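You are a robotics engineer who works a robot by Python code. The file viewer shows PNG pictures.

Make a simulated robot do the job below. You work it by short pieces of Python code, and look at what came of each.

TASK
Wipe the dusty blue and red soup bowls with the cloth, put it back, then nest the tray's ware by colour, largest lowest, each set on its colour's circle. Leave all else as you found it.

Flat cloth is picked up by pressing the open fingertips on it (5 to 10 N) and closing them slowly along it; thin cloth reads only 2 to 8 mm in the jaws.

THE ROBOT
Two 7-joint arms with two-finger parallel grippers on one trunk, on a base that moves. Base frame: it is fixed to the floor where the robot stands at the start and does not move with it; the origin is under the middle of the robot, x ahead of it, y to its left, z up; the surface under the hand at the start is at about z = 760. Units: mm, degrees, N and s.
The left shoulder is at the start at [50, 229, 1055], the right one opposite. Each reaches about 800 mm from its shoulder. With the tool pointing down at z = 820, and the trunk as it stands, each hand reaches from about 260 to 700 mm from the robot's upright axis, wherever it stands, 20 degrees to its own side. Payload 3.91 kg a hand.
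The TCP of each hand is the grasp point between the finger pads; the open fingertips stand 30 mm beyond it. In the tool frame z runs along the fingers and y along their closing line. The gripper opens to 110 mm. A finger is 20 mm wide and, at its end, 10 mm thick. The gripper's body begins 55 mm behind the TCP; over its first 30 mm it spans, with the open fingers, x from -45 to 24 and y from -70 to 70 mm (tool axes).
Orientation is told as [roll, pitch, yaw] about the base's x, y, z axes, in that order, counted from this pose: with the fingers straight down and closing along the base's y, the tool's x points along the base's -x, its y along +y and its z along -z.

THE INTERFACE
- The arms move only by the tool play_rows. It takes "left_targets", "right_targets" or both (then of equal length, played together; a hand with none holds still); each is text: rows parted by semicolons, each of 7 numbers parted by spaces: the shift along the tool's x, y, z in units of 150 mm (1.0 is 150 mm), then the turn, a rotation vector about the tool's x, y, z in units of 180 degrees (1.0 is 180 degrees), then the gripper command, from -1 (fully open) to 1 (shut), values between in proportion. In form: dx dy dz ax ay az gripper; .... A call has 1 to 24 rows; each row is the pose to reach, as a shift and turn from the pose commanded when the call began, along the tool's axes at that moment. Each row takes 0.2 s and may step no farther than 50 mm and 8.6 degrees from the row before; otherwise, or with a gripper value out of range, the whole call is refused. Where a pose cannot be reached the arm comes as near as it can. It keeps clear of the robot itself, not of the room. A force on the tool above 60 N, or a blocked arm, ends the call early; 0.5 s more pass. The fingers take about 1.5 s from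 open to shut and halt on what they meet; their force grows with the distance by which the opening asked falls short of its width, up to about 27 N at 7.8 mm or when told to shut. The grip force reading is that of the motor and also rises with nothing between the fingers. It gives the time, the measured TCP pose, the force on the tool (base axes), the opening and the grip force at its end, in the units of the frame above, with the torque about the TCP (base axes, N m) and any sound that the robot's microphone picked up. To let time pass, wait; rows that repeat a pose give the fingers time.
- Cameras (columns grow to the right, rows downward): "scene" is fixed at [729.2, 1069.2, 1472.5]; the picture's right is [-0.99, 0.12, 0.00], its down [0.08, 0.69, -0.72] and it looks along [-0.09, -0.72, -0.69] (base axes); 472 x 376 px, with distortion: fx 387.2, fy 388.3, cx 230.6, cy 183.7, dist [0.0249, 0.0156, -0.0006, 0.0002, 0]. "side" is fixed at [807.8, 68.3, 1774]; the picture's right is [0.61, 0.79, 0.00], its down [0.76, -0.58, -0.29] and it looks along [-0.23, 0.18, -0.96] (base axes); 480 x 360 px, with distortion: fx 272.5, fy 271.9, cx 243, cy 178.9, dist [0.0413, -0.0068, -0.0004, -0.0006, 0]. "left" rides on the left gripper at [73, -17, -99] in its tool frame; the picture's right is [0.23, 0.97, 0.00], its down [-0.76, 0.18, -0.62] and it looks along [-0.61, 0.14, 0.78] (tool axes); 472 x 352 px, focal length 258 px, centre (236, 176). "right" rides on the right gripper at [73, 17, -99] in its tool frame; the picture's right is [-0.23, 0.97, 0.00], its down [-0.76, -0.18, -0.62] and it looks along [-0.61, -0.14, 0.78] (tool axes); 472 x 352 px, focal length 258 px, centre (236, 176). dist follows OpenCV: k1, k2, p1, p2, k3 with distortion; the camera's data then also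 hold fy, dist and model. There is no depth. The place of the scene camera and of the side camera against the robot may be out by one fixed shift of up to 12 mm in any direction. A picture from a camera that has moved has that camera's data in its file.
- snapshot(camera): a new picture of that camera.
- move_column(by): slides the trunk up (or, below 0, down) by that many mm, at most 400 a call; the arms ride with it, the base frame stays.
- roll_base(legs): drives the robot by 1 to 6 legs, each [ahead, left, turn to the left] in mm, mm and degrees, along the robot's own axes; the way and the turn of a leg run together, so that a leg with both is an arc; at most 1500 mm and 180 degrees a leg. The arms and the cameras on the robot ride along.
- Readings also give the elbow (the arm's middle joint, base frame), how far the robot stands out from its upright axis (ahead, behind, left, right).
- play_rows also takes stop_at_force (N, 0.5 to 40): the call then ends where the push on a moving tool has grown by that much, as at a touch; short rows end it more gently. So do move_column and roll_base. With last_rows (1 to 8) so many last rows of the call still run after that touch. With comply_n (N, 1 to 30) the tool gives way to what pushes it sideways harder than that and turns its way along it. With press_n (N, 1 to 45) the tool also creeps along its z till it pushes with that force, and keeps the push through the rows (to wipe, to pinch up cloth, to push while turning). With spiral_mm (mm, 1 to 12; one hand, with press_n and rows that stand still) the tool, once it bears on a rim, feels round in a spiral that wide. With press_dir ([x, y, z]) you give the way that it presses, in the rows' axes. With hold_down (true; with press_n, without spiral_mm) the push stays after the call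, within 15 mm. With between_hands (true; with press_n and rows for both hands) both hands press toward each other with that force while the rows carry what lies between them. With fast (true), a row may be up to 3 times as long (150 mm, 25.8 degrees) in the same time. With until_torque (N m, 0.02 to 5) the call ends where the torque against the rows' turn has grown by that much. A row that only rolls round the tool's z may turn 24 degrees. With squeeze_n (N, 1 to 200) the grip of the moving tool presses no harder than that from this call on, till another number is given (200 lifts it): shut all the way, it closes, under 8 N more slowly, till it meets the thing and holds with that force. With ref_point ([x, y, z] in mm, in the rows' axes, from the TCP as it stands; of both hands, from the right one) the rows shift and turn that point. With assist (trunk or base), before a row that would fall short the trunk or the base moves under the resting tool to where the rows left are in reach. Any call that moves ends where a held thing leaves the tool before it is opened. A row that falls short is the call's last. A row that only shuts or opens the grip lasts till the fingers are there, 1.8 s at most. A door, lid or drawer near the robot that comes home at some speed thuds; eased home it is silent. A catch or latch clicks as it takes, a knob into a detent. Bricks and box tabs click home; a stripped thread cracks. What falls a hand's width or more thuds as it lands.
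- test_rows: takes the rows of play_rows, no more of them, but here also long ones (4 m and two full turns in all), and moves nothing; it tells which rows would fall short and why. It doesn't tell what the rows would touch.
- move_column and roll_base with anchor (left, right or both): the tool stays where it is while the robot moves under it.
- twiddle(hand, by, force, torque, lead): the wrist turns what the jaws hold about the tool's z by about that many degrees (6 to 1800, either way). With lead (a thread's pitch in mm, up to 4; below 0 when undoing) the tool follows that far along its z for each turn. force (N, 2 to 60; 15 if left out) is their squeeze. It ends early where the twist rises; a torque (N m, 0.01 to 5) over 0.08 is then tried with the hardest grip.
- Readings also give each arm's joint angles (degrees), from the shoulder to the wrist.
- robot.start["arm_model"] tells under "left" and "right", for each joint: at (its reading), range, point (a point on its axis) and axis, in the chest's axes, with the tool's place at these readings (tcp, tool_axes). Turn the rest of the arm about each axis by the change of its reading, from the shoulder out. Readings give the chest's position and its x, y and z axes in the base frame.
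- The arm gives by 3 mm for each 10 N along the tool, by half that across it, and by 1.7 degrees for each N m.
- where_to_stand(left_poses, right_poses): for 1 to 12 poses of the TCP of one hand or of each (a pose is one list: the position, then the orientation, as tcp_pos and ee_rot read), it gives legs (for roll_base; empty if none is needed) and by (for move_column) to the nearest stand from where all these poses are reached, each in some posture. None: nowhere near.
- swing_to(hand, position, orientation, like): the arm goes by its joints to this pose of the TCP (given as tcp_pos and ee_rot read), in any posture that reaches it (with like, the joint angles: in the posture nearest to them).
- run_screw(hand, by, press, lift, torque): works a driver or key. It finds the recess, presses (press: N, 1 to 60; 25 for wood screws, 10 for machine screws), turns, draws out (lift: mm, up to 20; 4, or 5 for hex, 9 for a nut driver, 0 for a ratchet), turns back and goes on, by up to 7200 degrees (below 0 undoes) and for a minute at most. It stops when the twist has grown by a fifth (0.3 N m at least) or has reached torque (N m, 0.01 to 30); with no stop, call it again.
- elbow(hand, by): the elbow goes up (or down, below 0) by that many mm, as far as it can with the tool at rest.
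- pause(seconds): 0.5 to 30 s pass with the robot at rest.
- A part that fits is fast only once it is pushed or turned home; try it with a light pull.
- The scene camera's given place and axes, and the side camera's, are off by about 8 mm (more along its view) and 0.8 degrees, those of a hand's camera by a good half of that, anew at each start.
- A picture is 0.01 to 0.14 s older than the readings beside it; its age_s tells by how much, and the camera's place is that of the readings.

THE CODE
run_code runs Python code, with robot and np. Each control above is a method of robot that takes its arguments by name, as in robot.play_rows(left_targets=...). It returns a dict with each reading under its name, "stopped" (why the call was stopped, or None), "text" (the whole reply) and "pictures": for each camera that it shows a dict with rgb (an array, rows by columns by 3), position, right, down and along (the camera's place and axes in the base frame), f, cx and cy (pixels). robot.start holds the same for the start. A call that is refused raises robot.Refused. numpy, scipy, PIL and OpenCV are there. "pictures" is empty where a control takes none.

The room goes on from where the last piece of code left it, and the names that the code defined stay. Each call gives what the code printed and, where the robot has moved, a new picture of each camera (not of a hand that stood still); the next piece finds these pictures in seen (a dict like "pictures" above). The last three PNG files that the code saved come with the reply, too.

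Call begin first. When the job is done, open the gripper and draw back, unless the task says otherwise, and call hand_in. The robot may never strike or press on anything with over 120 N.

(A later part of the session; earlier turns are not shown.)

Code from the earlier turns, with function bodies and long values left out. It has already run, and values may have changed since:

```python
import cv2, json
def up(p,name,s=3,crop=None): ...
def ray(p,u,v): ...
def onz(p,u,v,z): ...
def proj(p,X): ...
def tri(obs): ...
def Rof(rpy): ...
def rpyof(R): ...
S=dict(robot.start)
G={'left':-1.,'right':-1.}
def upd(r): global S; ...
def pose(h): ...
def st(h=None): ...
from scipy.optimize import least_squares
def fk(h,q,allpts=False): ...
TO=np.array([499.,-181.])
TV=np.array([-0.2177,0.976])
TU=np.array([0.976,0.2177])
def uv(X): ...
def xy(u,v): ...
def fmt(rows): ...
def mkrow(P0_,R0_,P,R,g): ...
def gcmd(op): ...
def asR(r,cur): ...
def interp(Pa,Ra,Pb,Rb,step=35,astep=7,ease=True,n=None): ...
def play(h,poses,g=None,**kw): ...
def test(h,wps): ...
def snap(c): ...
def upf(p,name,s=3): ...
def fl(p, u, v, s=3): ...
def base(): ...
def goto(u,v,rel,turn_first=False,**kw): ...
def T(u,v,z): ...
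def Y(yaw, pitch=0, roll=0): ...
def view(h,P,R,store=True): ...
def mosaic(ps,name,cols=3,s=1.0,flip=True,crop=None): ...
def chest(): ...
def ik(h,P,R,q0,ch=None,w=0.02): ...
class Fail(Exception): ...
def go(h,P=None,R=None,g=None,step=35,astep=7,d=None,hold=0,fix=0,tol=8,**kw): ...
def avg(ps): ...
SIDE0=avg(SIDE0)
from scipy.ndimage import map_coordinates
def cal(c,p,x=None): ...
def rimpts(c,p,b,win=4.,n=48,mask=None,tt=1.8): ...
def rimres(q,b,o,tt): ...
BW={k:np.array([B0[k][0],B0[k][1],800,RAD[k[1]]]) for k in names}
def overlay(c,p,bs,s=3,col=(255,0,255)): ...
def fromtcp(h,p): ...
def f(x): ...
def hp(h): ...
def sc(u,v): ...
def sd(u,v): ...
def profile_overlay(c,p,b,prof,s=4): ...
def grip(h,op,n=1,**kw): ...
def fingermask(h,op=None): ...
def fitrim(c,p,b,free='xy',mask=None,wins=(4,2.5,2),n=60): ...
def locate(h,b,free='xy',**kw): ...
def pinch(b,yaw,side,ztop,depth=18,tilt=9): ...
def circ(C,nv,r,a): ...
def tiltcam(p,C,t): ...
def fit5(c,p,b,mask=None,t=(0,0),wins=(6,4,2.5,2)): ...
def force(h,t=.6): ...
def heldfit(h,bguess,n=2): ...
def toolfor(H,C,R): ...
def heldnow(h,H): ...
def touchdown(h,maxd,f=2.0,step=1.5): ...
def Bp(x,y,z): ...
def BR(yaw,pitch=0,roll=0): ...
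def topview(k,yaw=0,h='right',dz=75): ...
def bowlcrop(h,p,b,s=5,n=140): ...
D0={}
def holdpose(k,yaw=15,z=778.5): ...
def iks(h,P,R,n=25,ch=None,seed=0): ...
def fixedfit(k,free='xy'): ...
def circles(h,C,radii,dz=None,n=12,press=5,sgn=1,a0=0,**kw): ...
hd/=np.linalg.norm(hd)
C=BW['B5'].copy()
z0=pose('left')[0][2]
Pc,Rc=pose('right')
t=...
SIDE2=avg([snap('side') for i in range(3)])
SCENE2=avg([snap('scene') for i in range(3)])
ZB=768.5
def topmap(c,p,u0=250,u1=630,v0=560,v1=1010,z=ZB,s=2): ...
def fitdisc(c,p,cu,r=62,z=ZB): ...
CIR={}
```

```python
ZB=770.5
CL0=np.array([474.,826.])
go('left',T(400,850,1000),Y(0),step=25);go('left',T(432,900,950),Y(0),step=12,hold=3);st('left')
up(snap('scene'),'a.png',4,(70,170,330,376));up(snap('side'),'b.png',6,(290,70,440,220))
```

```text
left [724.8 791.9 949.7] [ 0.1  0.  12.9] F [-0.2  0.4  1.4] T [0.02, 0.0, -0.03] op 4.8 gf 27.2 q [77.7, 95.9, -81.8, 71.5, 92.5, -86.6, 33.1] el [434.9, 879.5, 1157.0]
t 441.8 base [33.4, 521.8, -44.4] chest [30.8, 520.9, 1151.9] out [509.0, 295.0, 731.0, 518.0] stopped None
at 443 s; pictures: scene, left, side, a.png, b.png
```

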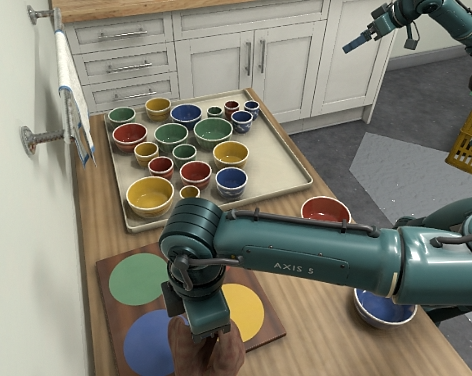

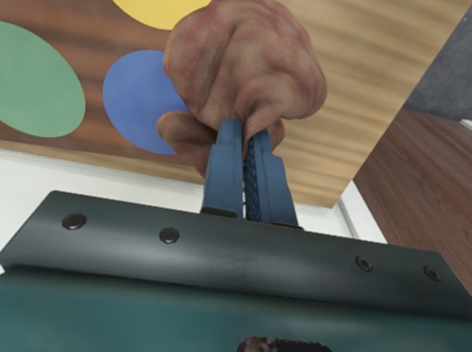

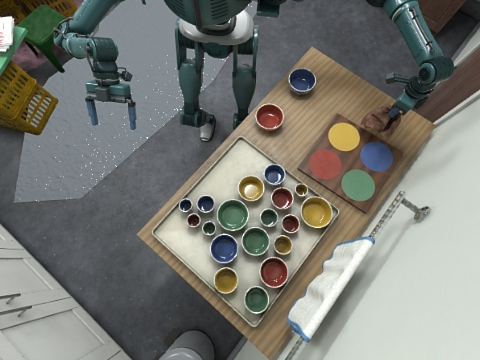

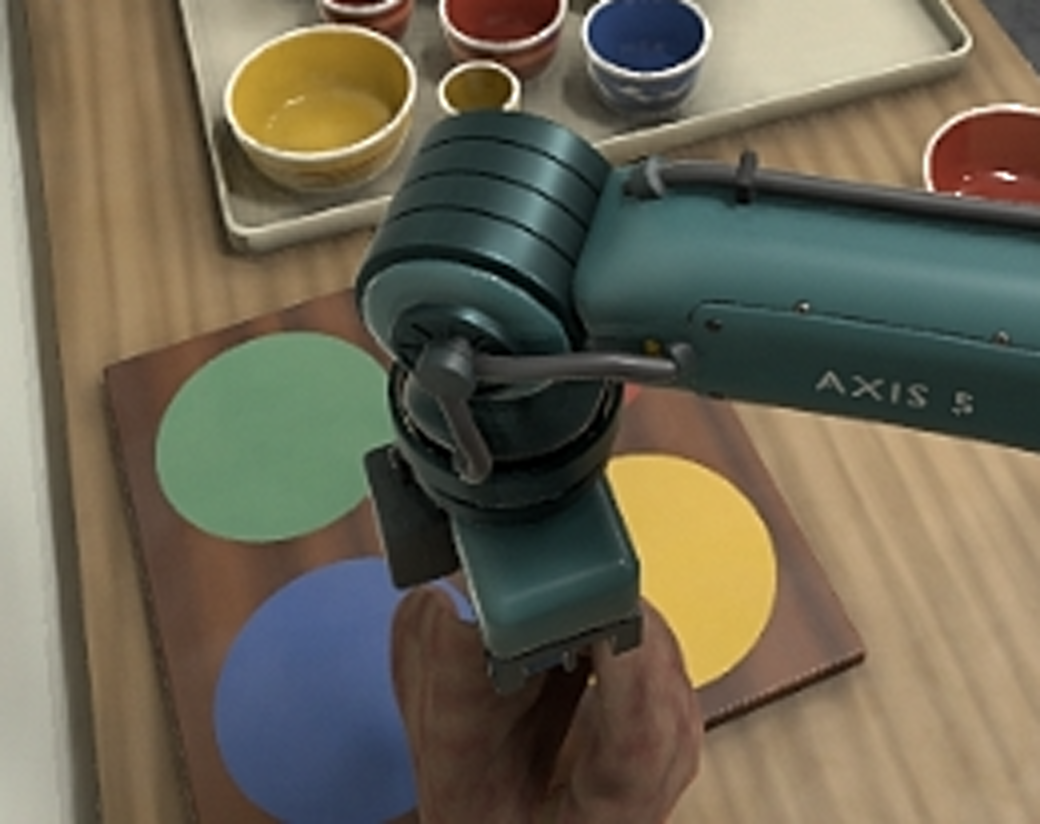

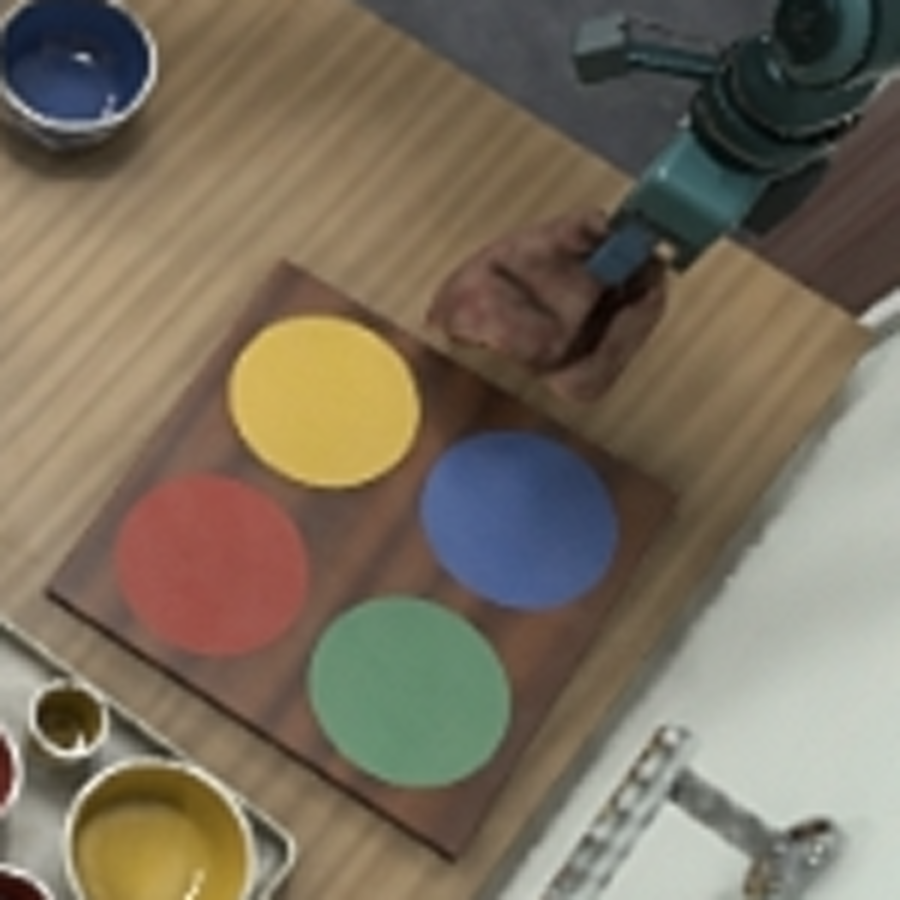

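```python
go('left',T(440,890,890),step=10);go('left',T(438,850,850),step=8);go('left',T(436,790,825),step=8,hold=3);st('left')
def boardview(name='a.png'):
    a=snap('side');b=snap('scene')
    up(np.hstack([topmap('side',a,z=780),topmap('scene',b,z=780)]),name,1);return a,b
boardview();upf(hp('left'),'b.png',2)
```

```text
left [752.3 685.  825. ] [ 0.1  0.  12.9] F [-0.1 -0.4  0.2] T [-0.02, -0.01, -0.07] op 4.8 gf 27.0 q [67.6, 76.7, -88.4, 61.6, 95.4, -69.8, 41.3] el [495.7, 803.2, 1114.8]
t 452.0 base [33.4, 521.8, -44.4] chest [30.8, 520.9, 1151.9] out [509.0, 295.0, 674.0, 518.0] stopped None
at 452 s; pictures: scene, left, side, a.png, b.png
```

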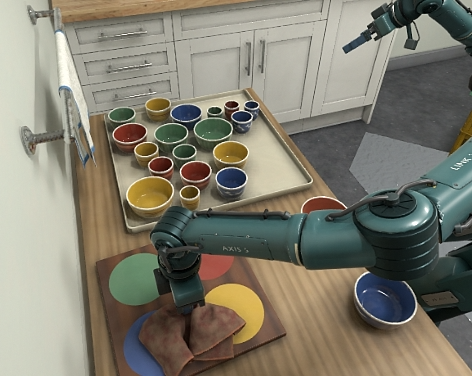

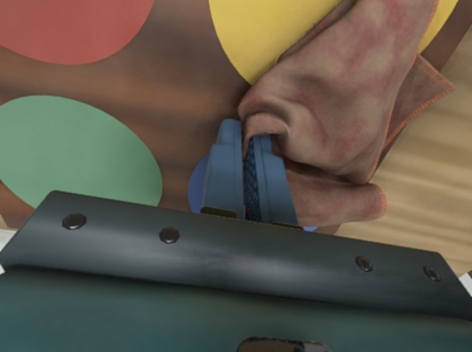

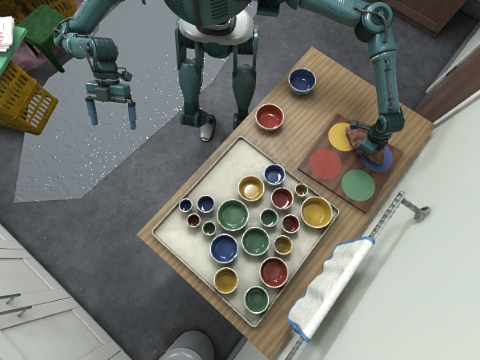

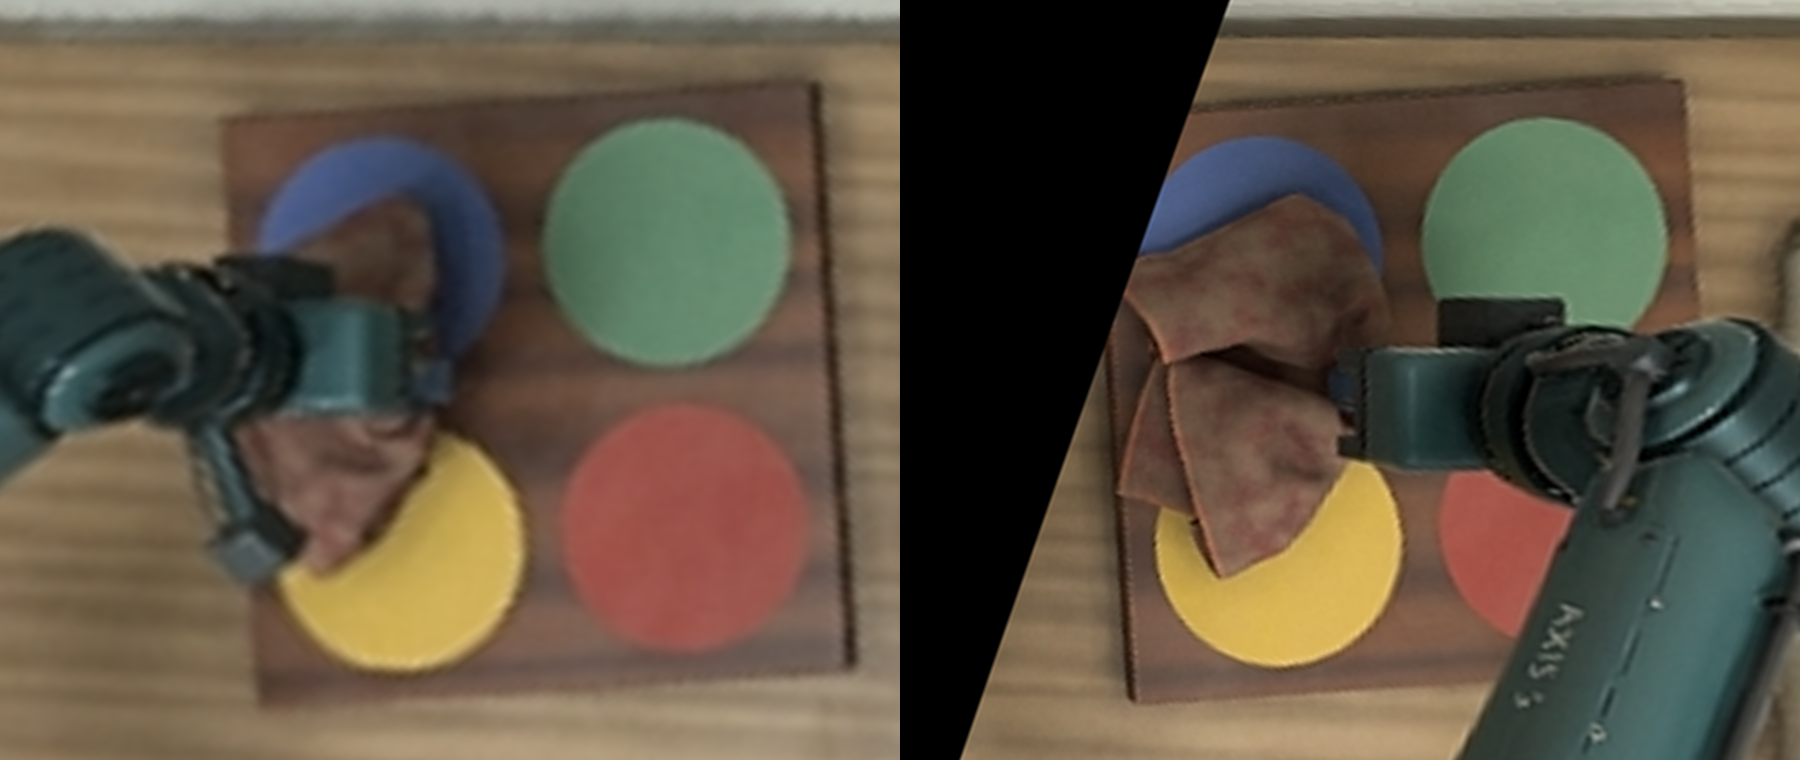

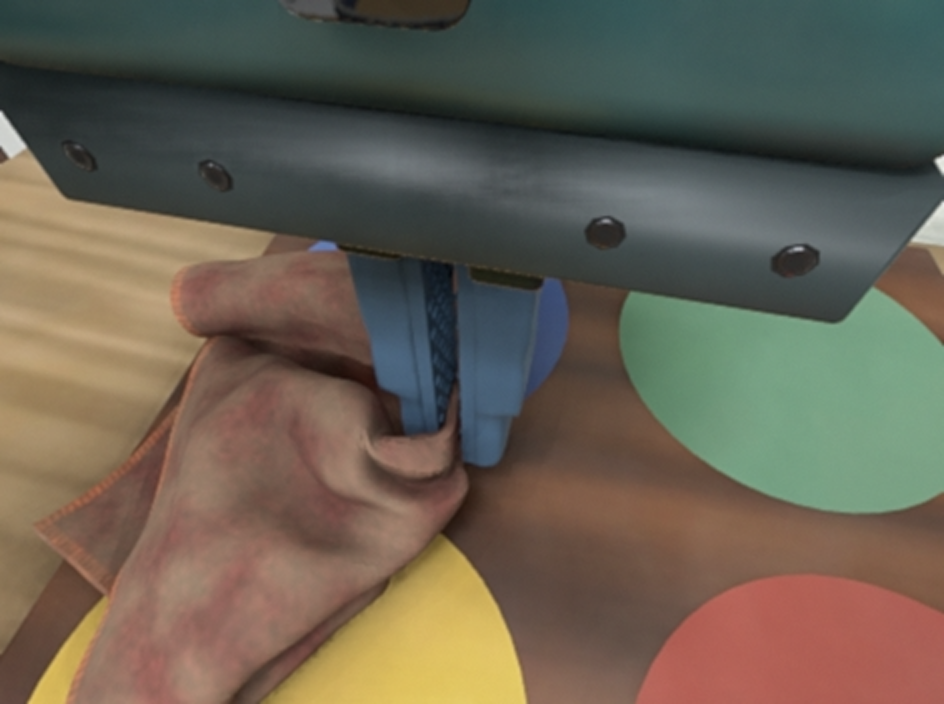

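```python
go('left',T(436,830,950),step=12);go('left',T(432,825,950),Y(-86),astep=6,hold=3);st('left')
up(snap('side'),'b.png',6,(290,70,440,220))
go('left',T(432,825,830),step=7,hold=3);st('left')
boardview();upf(hp('left'),'c.png',2)
```

```text
left [740.5 718.6 949.4] [ -0.1  -0.1 -73.3] F [ 0.1 -0.9 -0.7] T [-0.02, -0.01, 0.07] op 4.7 gf 27.0 q [73.5, 87.3, -74.8, 71.6, 89.8, -88.5, -44.5] el [466.0, 847.1, 1145.9]
t 459.2 base [33.4, 521.8, -44.4] chest [30.8, 520.9, 1151.9] out [509.0, 295.0, 699.0, 518.0] stopped None
left [741.6 717.5 830.6] [ -0.1  -0.1 -73.3] F [0.4 0.  0.2] T [0.01, 0.03, 0.1] op 4.7 gf 27.3 q [60.2, 81.9, -81.1, 65.3, 95.3, -69.6, -46.7] el [480.2, 827.7, 1121.2]
t 464.5 base [33.4, 521.8, -44.4] chest [30.8, 520.9, 1151.9] out [509.0, 295.0, 699.0, 518.0] stopped None
at 465 s; pictures: scene, left, side, b.png, a.png, c.png
```

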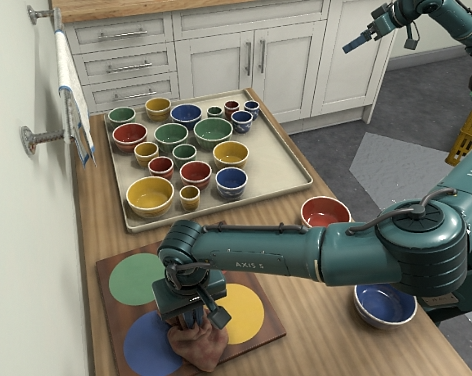

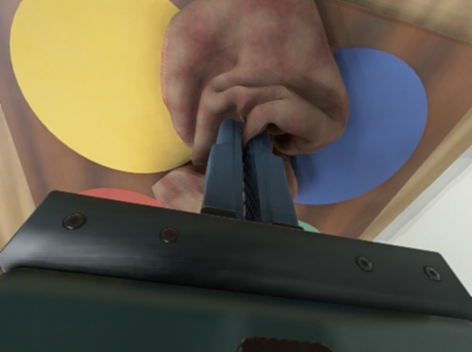

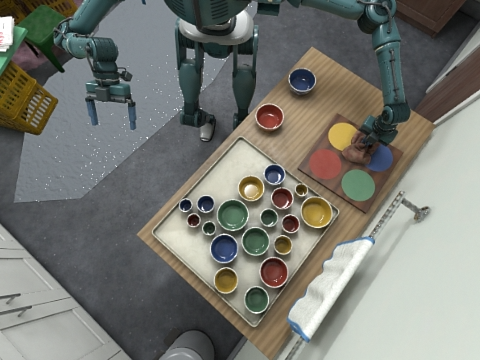

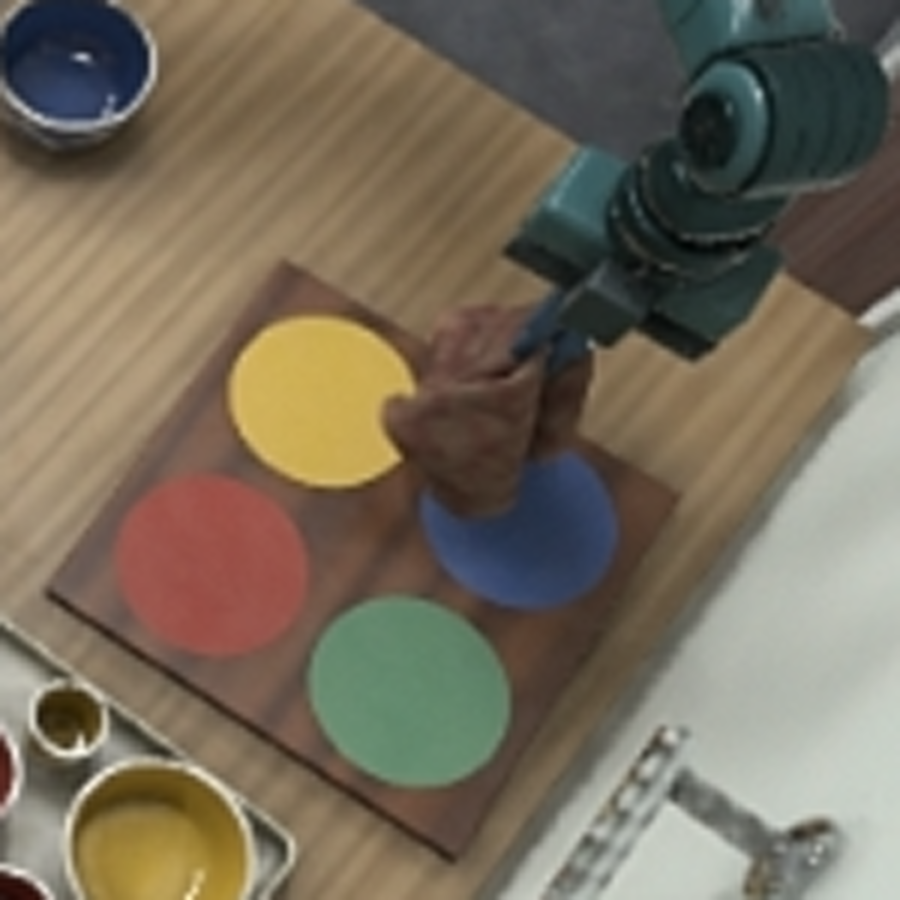

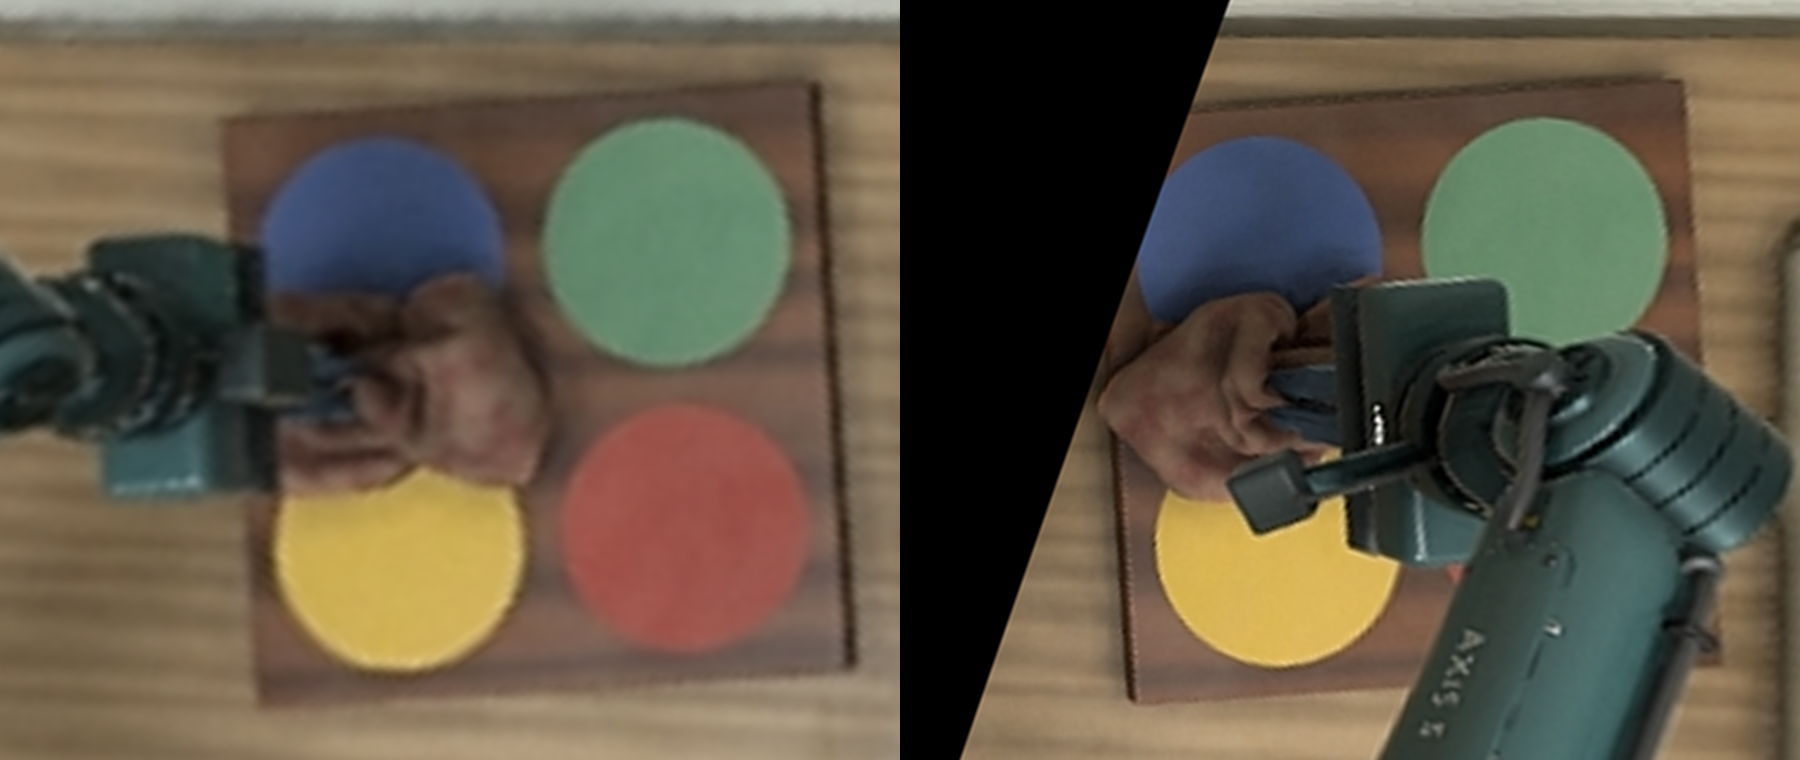

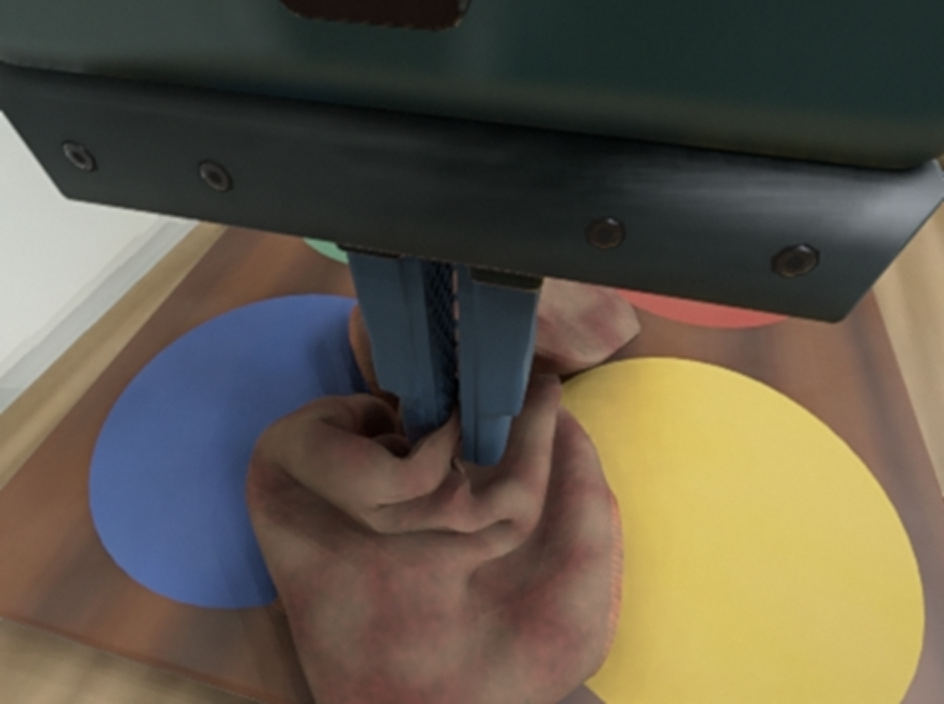

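```python
go('left',T(432,828,822),step=5);grip('left',26,2);go('left',d=[0,0,70],step=8);go('left',T(432,900,960),g=-1,hold=3)
boardview();upf(hp('left'),'c.png',2)
```

```text
at 471 s; pictures: scene, left, side, a.png, c.png
```

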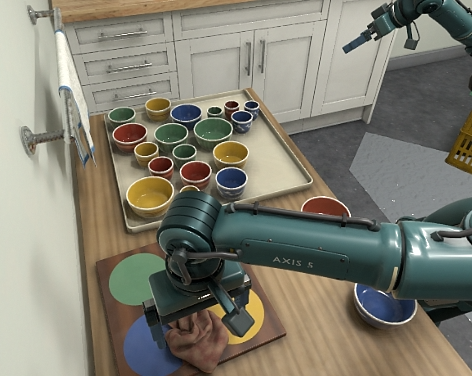

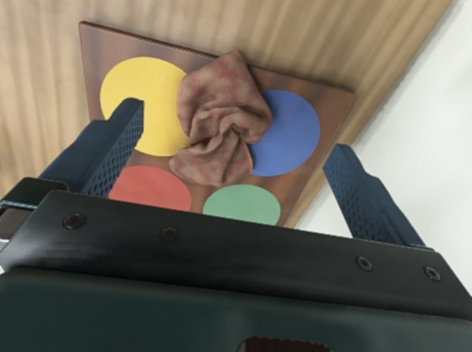

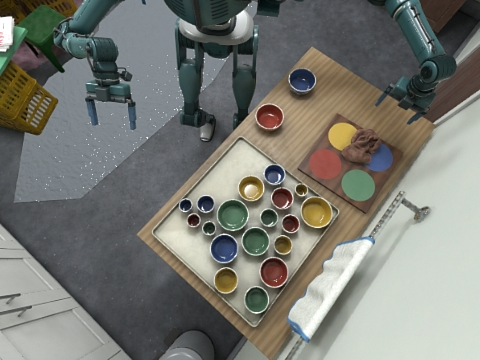

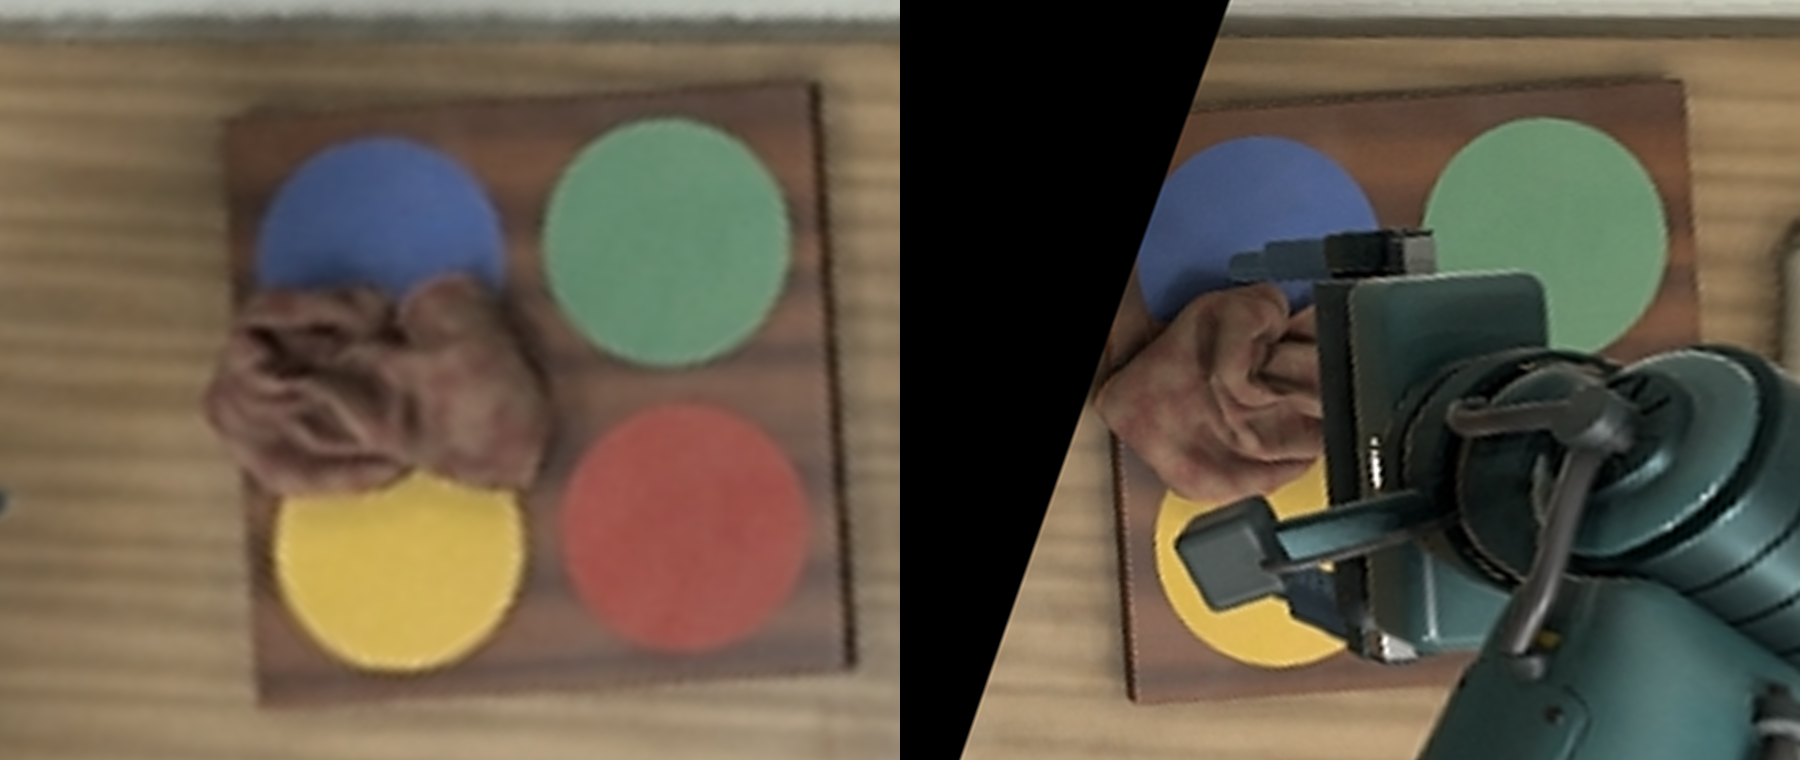

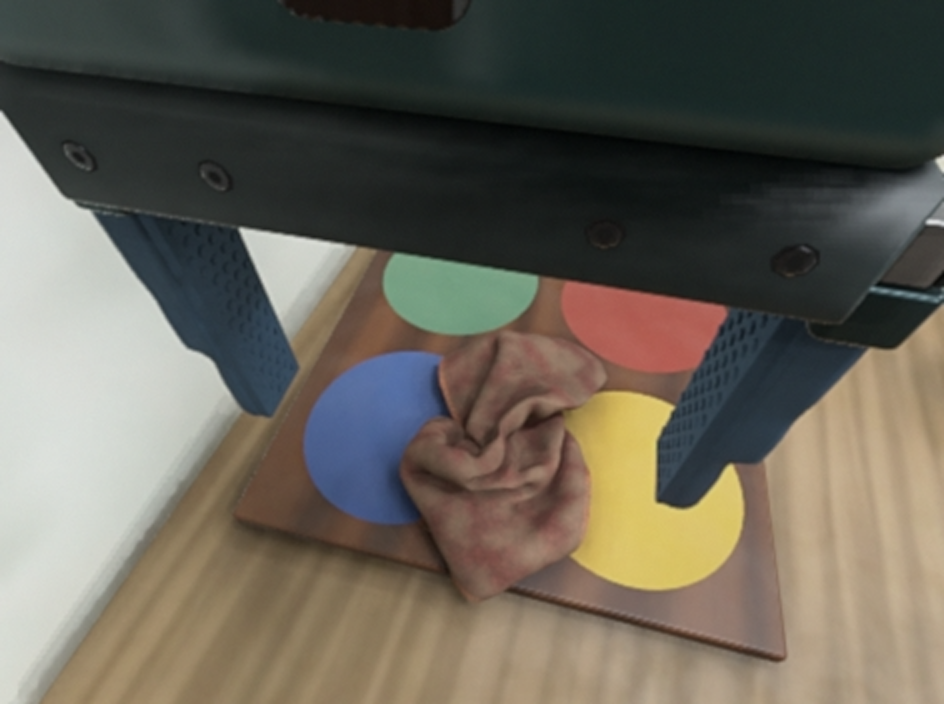

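```python
def squeeze(u,v,to=22,z=803.,yaw=-86,op=110):
    go('left',T(u,v,870),Y(yaw),g=gcmd(op),step=25,fix=1)
    go('left',T(u,v,z),step=6,stop_at_force=4);s=S['stopped']
    g0=G['left'];n=8
    upd(robot.play_rows(left_targets=fmt([[0,0,0,0,0,0,g] for g in np.linspace(g0,gcmd(to),n+1)[1:]])));G['left']=gcmd(to)
    upd(robot.pause(seconds=.6));print(s,pose('left')[0],S['left_opening'],S['left_grasp_force'],S['left_force'])
    p=hp('left');grip('left',min(110,to+50),2);go('left',d=[0,0,75],step=12);return p
pa=squeeze(433,842)
pb=squeeze(434,790)
go('left',T(432,900,960),g=-1,hold=3)
boardview();mosaic([pa,pb,hp('left')],'c.png',3,1.3)
```

```text
None [736.7 732.9 804.3] 22.6 2.9 [0.1, 0.4, 0.6]
None [750.2 683.9 804.3] 22.5 2.9 [0.8, 0.9, 2.7]
at 510 s; pictures: scene, left, side, a.png, c.png
```

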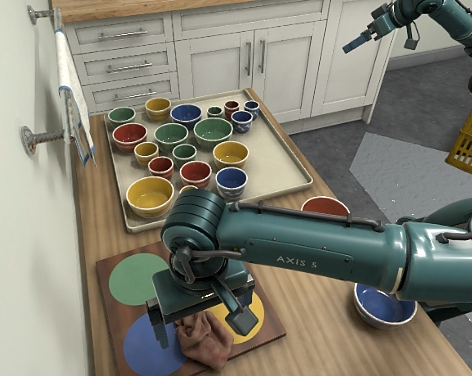

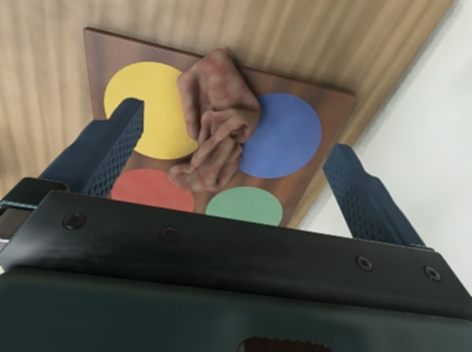

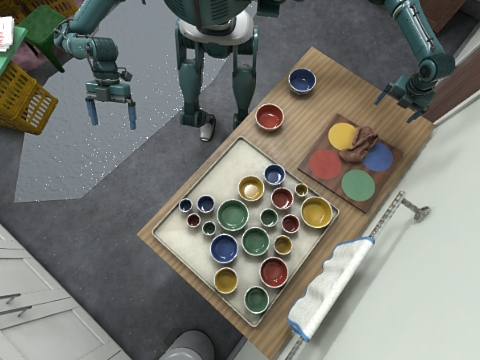

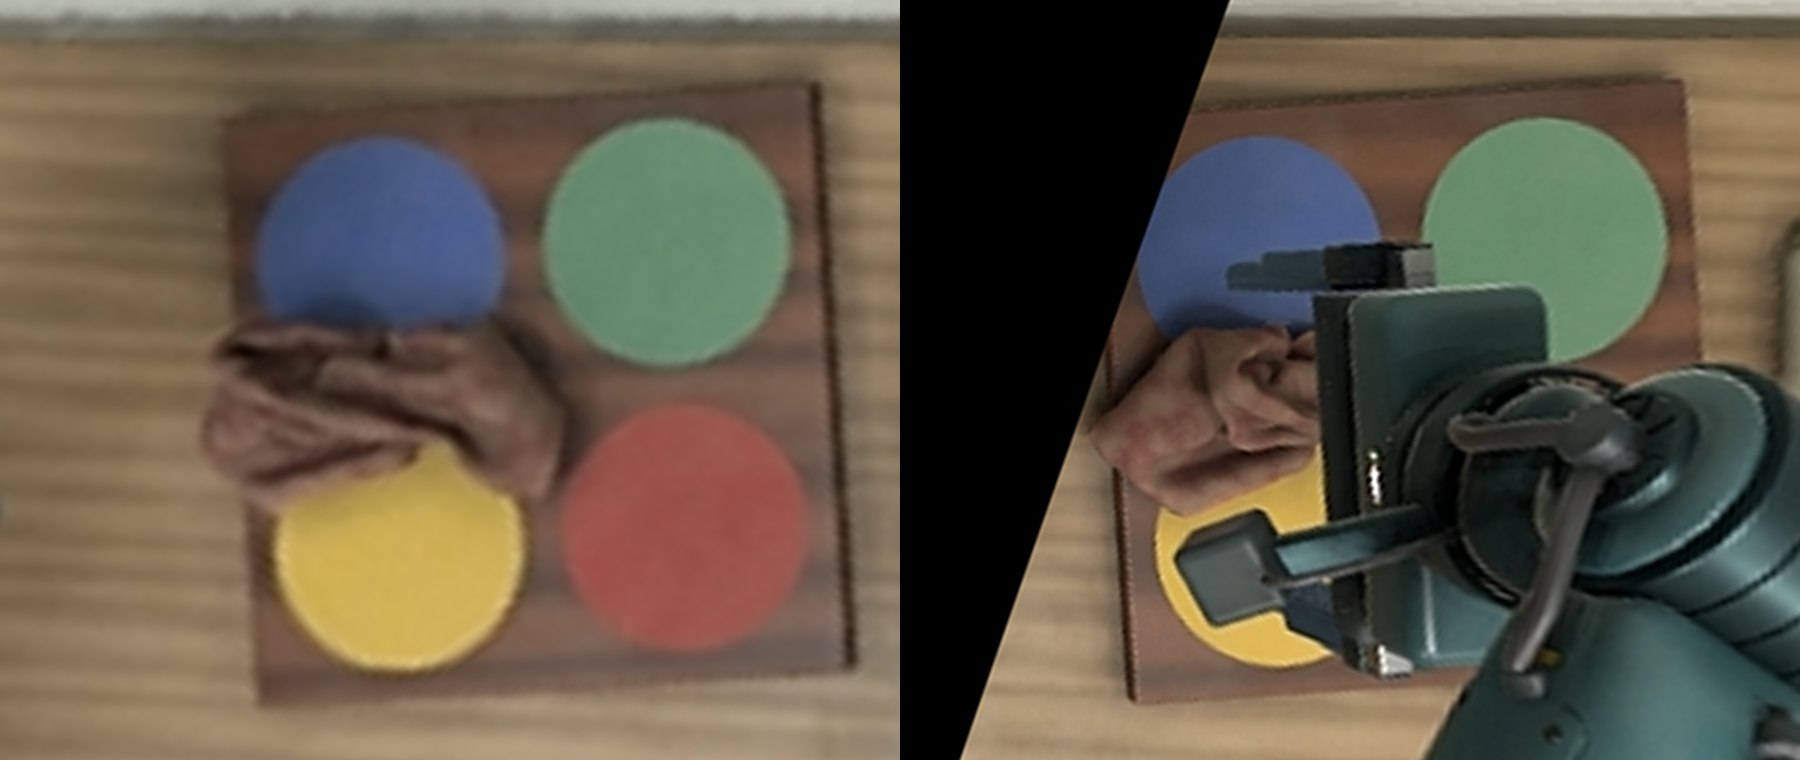

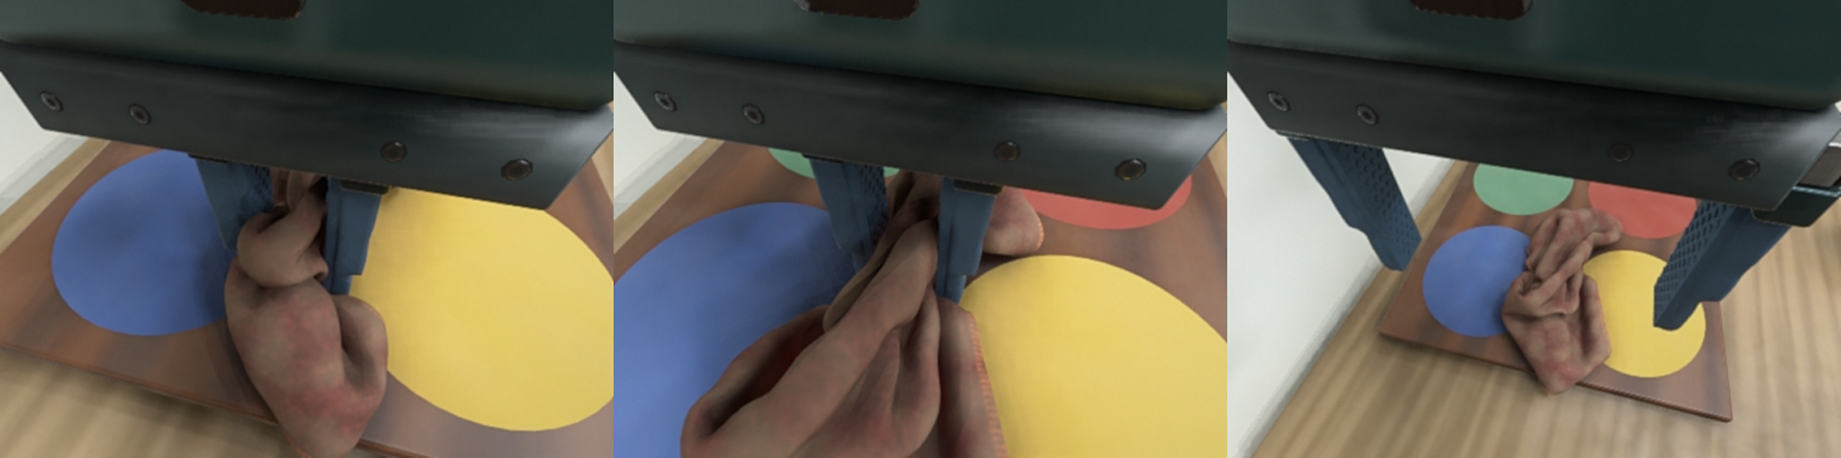

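```python
def drag(u,v,du,dv,yaw=-86,dyaw=0,to=12,z=803.5,op=110,lift=4):
    go('left',T(u,v,870),Y(yaw),g=gcmd(op),step=25,fix=1)
    go('left',T(u,v,z),step=6,stop_at_force=4);s=S['stopped']
    g0=G['left'];n=8
    upd(robot.play_rows(left_targets=fmt([[0,0,0,0,0,0,g] for g in np.linspace(g0,gcmd(to),n+1)[1:]])));G['left']=gcmd(to)
    upd(robot.pause(seconds=.6));print(s,pose('left')[0],S['left_opening'],S['left_grasp_force'],S['left_force'])
    go('left',T(u+du,v+dv,z+lift),Y(yaw+dyaw),step=5,astep=4)
    p=hp('left');grip('left',min(110,to+40),2);go('left',d=[0,0,75],step=12);return p
pa=drag(420,870,28,28,dyaw=-20)
go('left',T(432,900,960),Y(-86),g=-1,hold=3)
boardview();mosaic([pa,hp('left')],'c.png',2,1.8)
```

```text
None [718.9 760.3 804.5] 15.5 12.1 [-0.2, -0.2, 1.0]
at 528 s; pictures: scene, left, side, a.png, c.png
```

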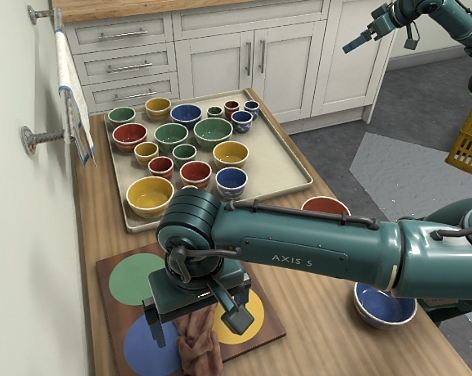

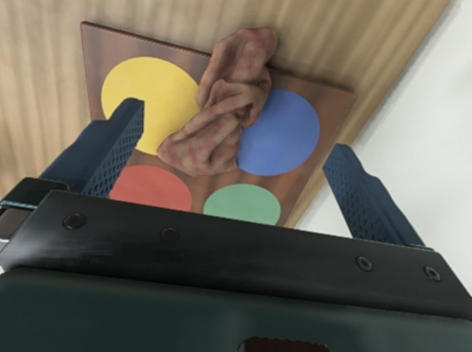

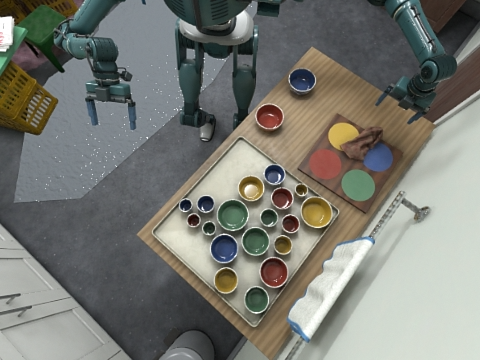

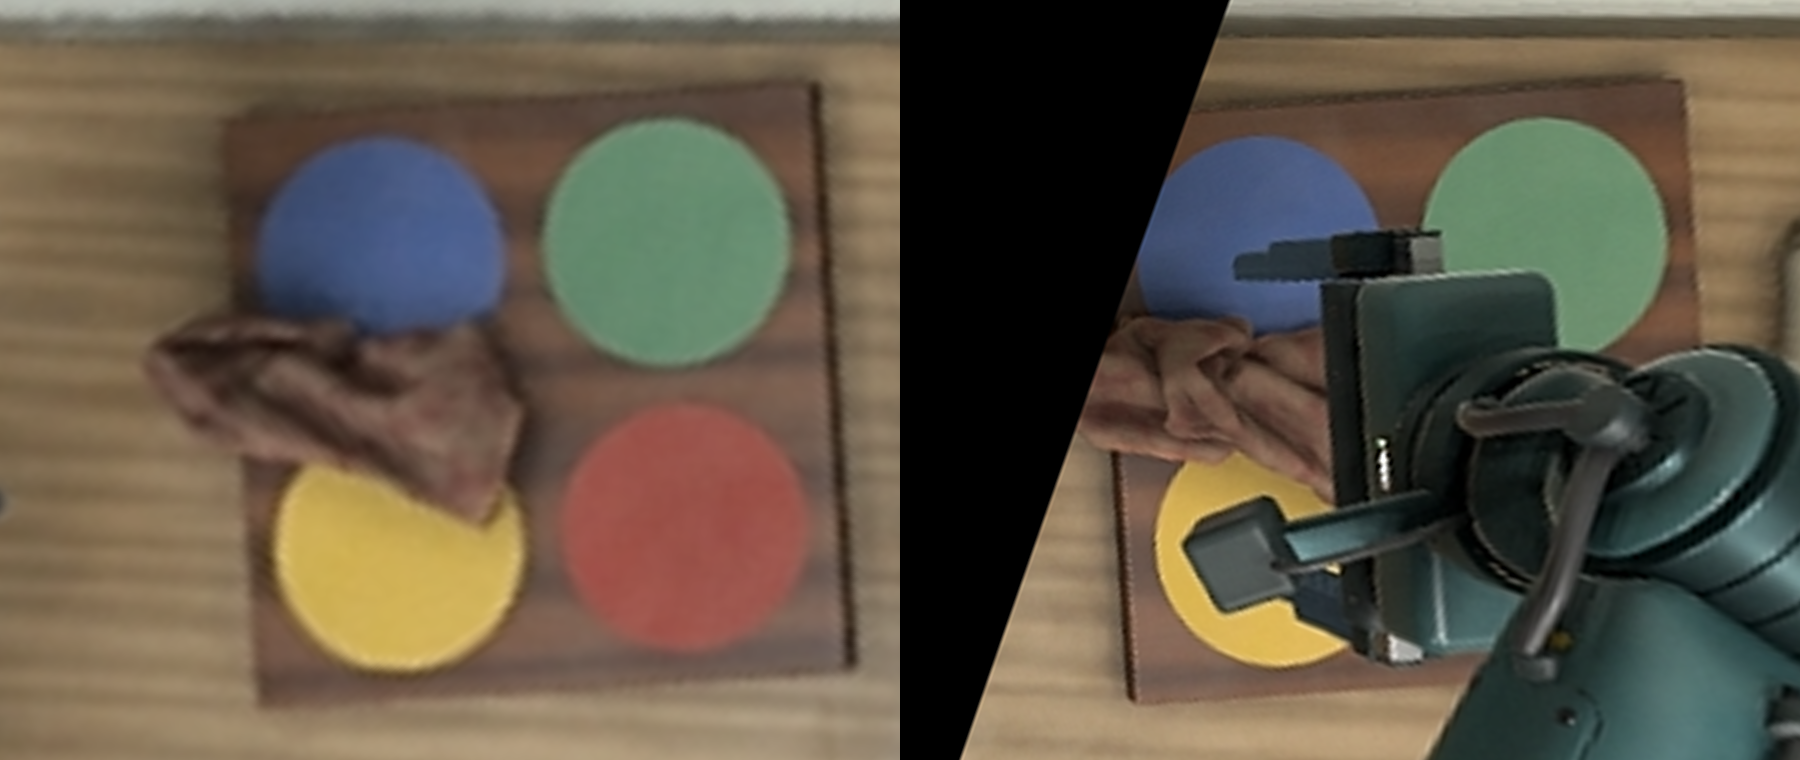

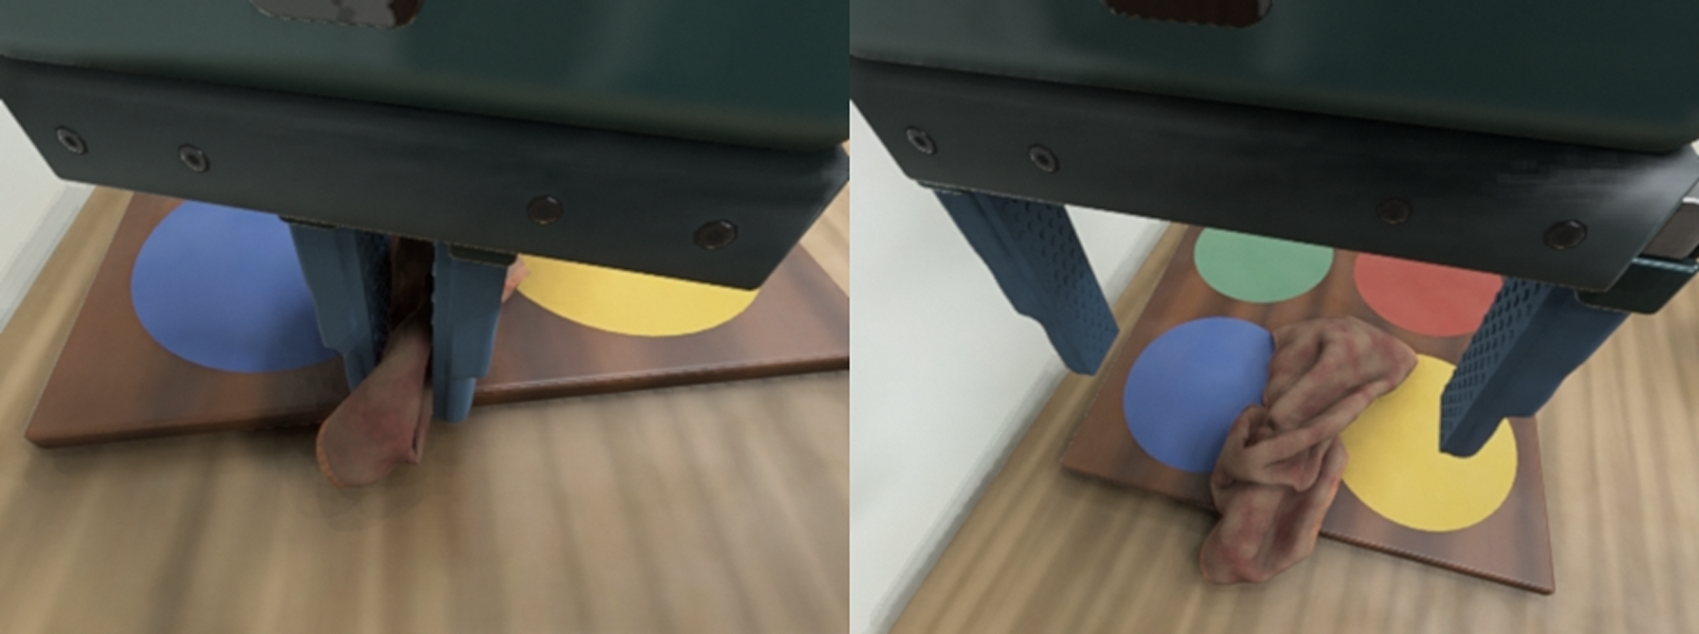

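```python
pa=drag(418,778,26,-26,dyaw=20,to=9)
go('left',T(432,900,960),Y(-86),g=-1,hold=3)
boardview();mosaic([pa,hp('left')],'c.png',2,1.8)
```

```text
None [738.4 670.8 806.4] 10.8 6.2 [-0.8, 0.3, 0.0]
at 552 s; pictures: scene, side, a.png, c.png
```

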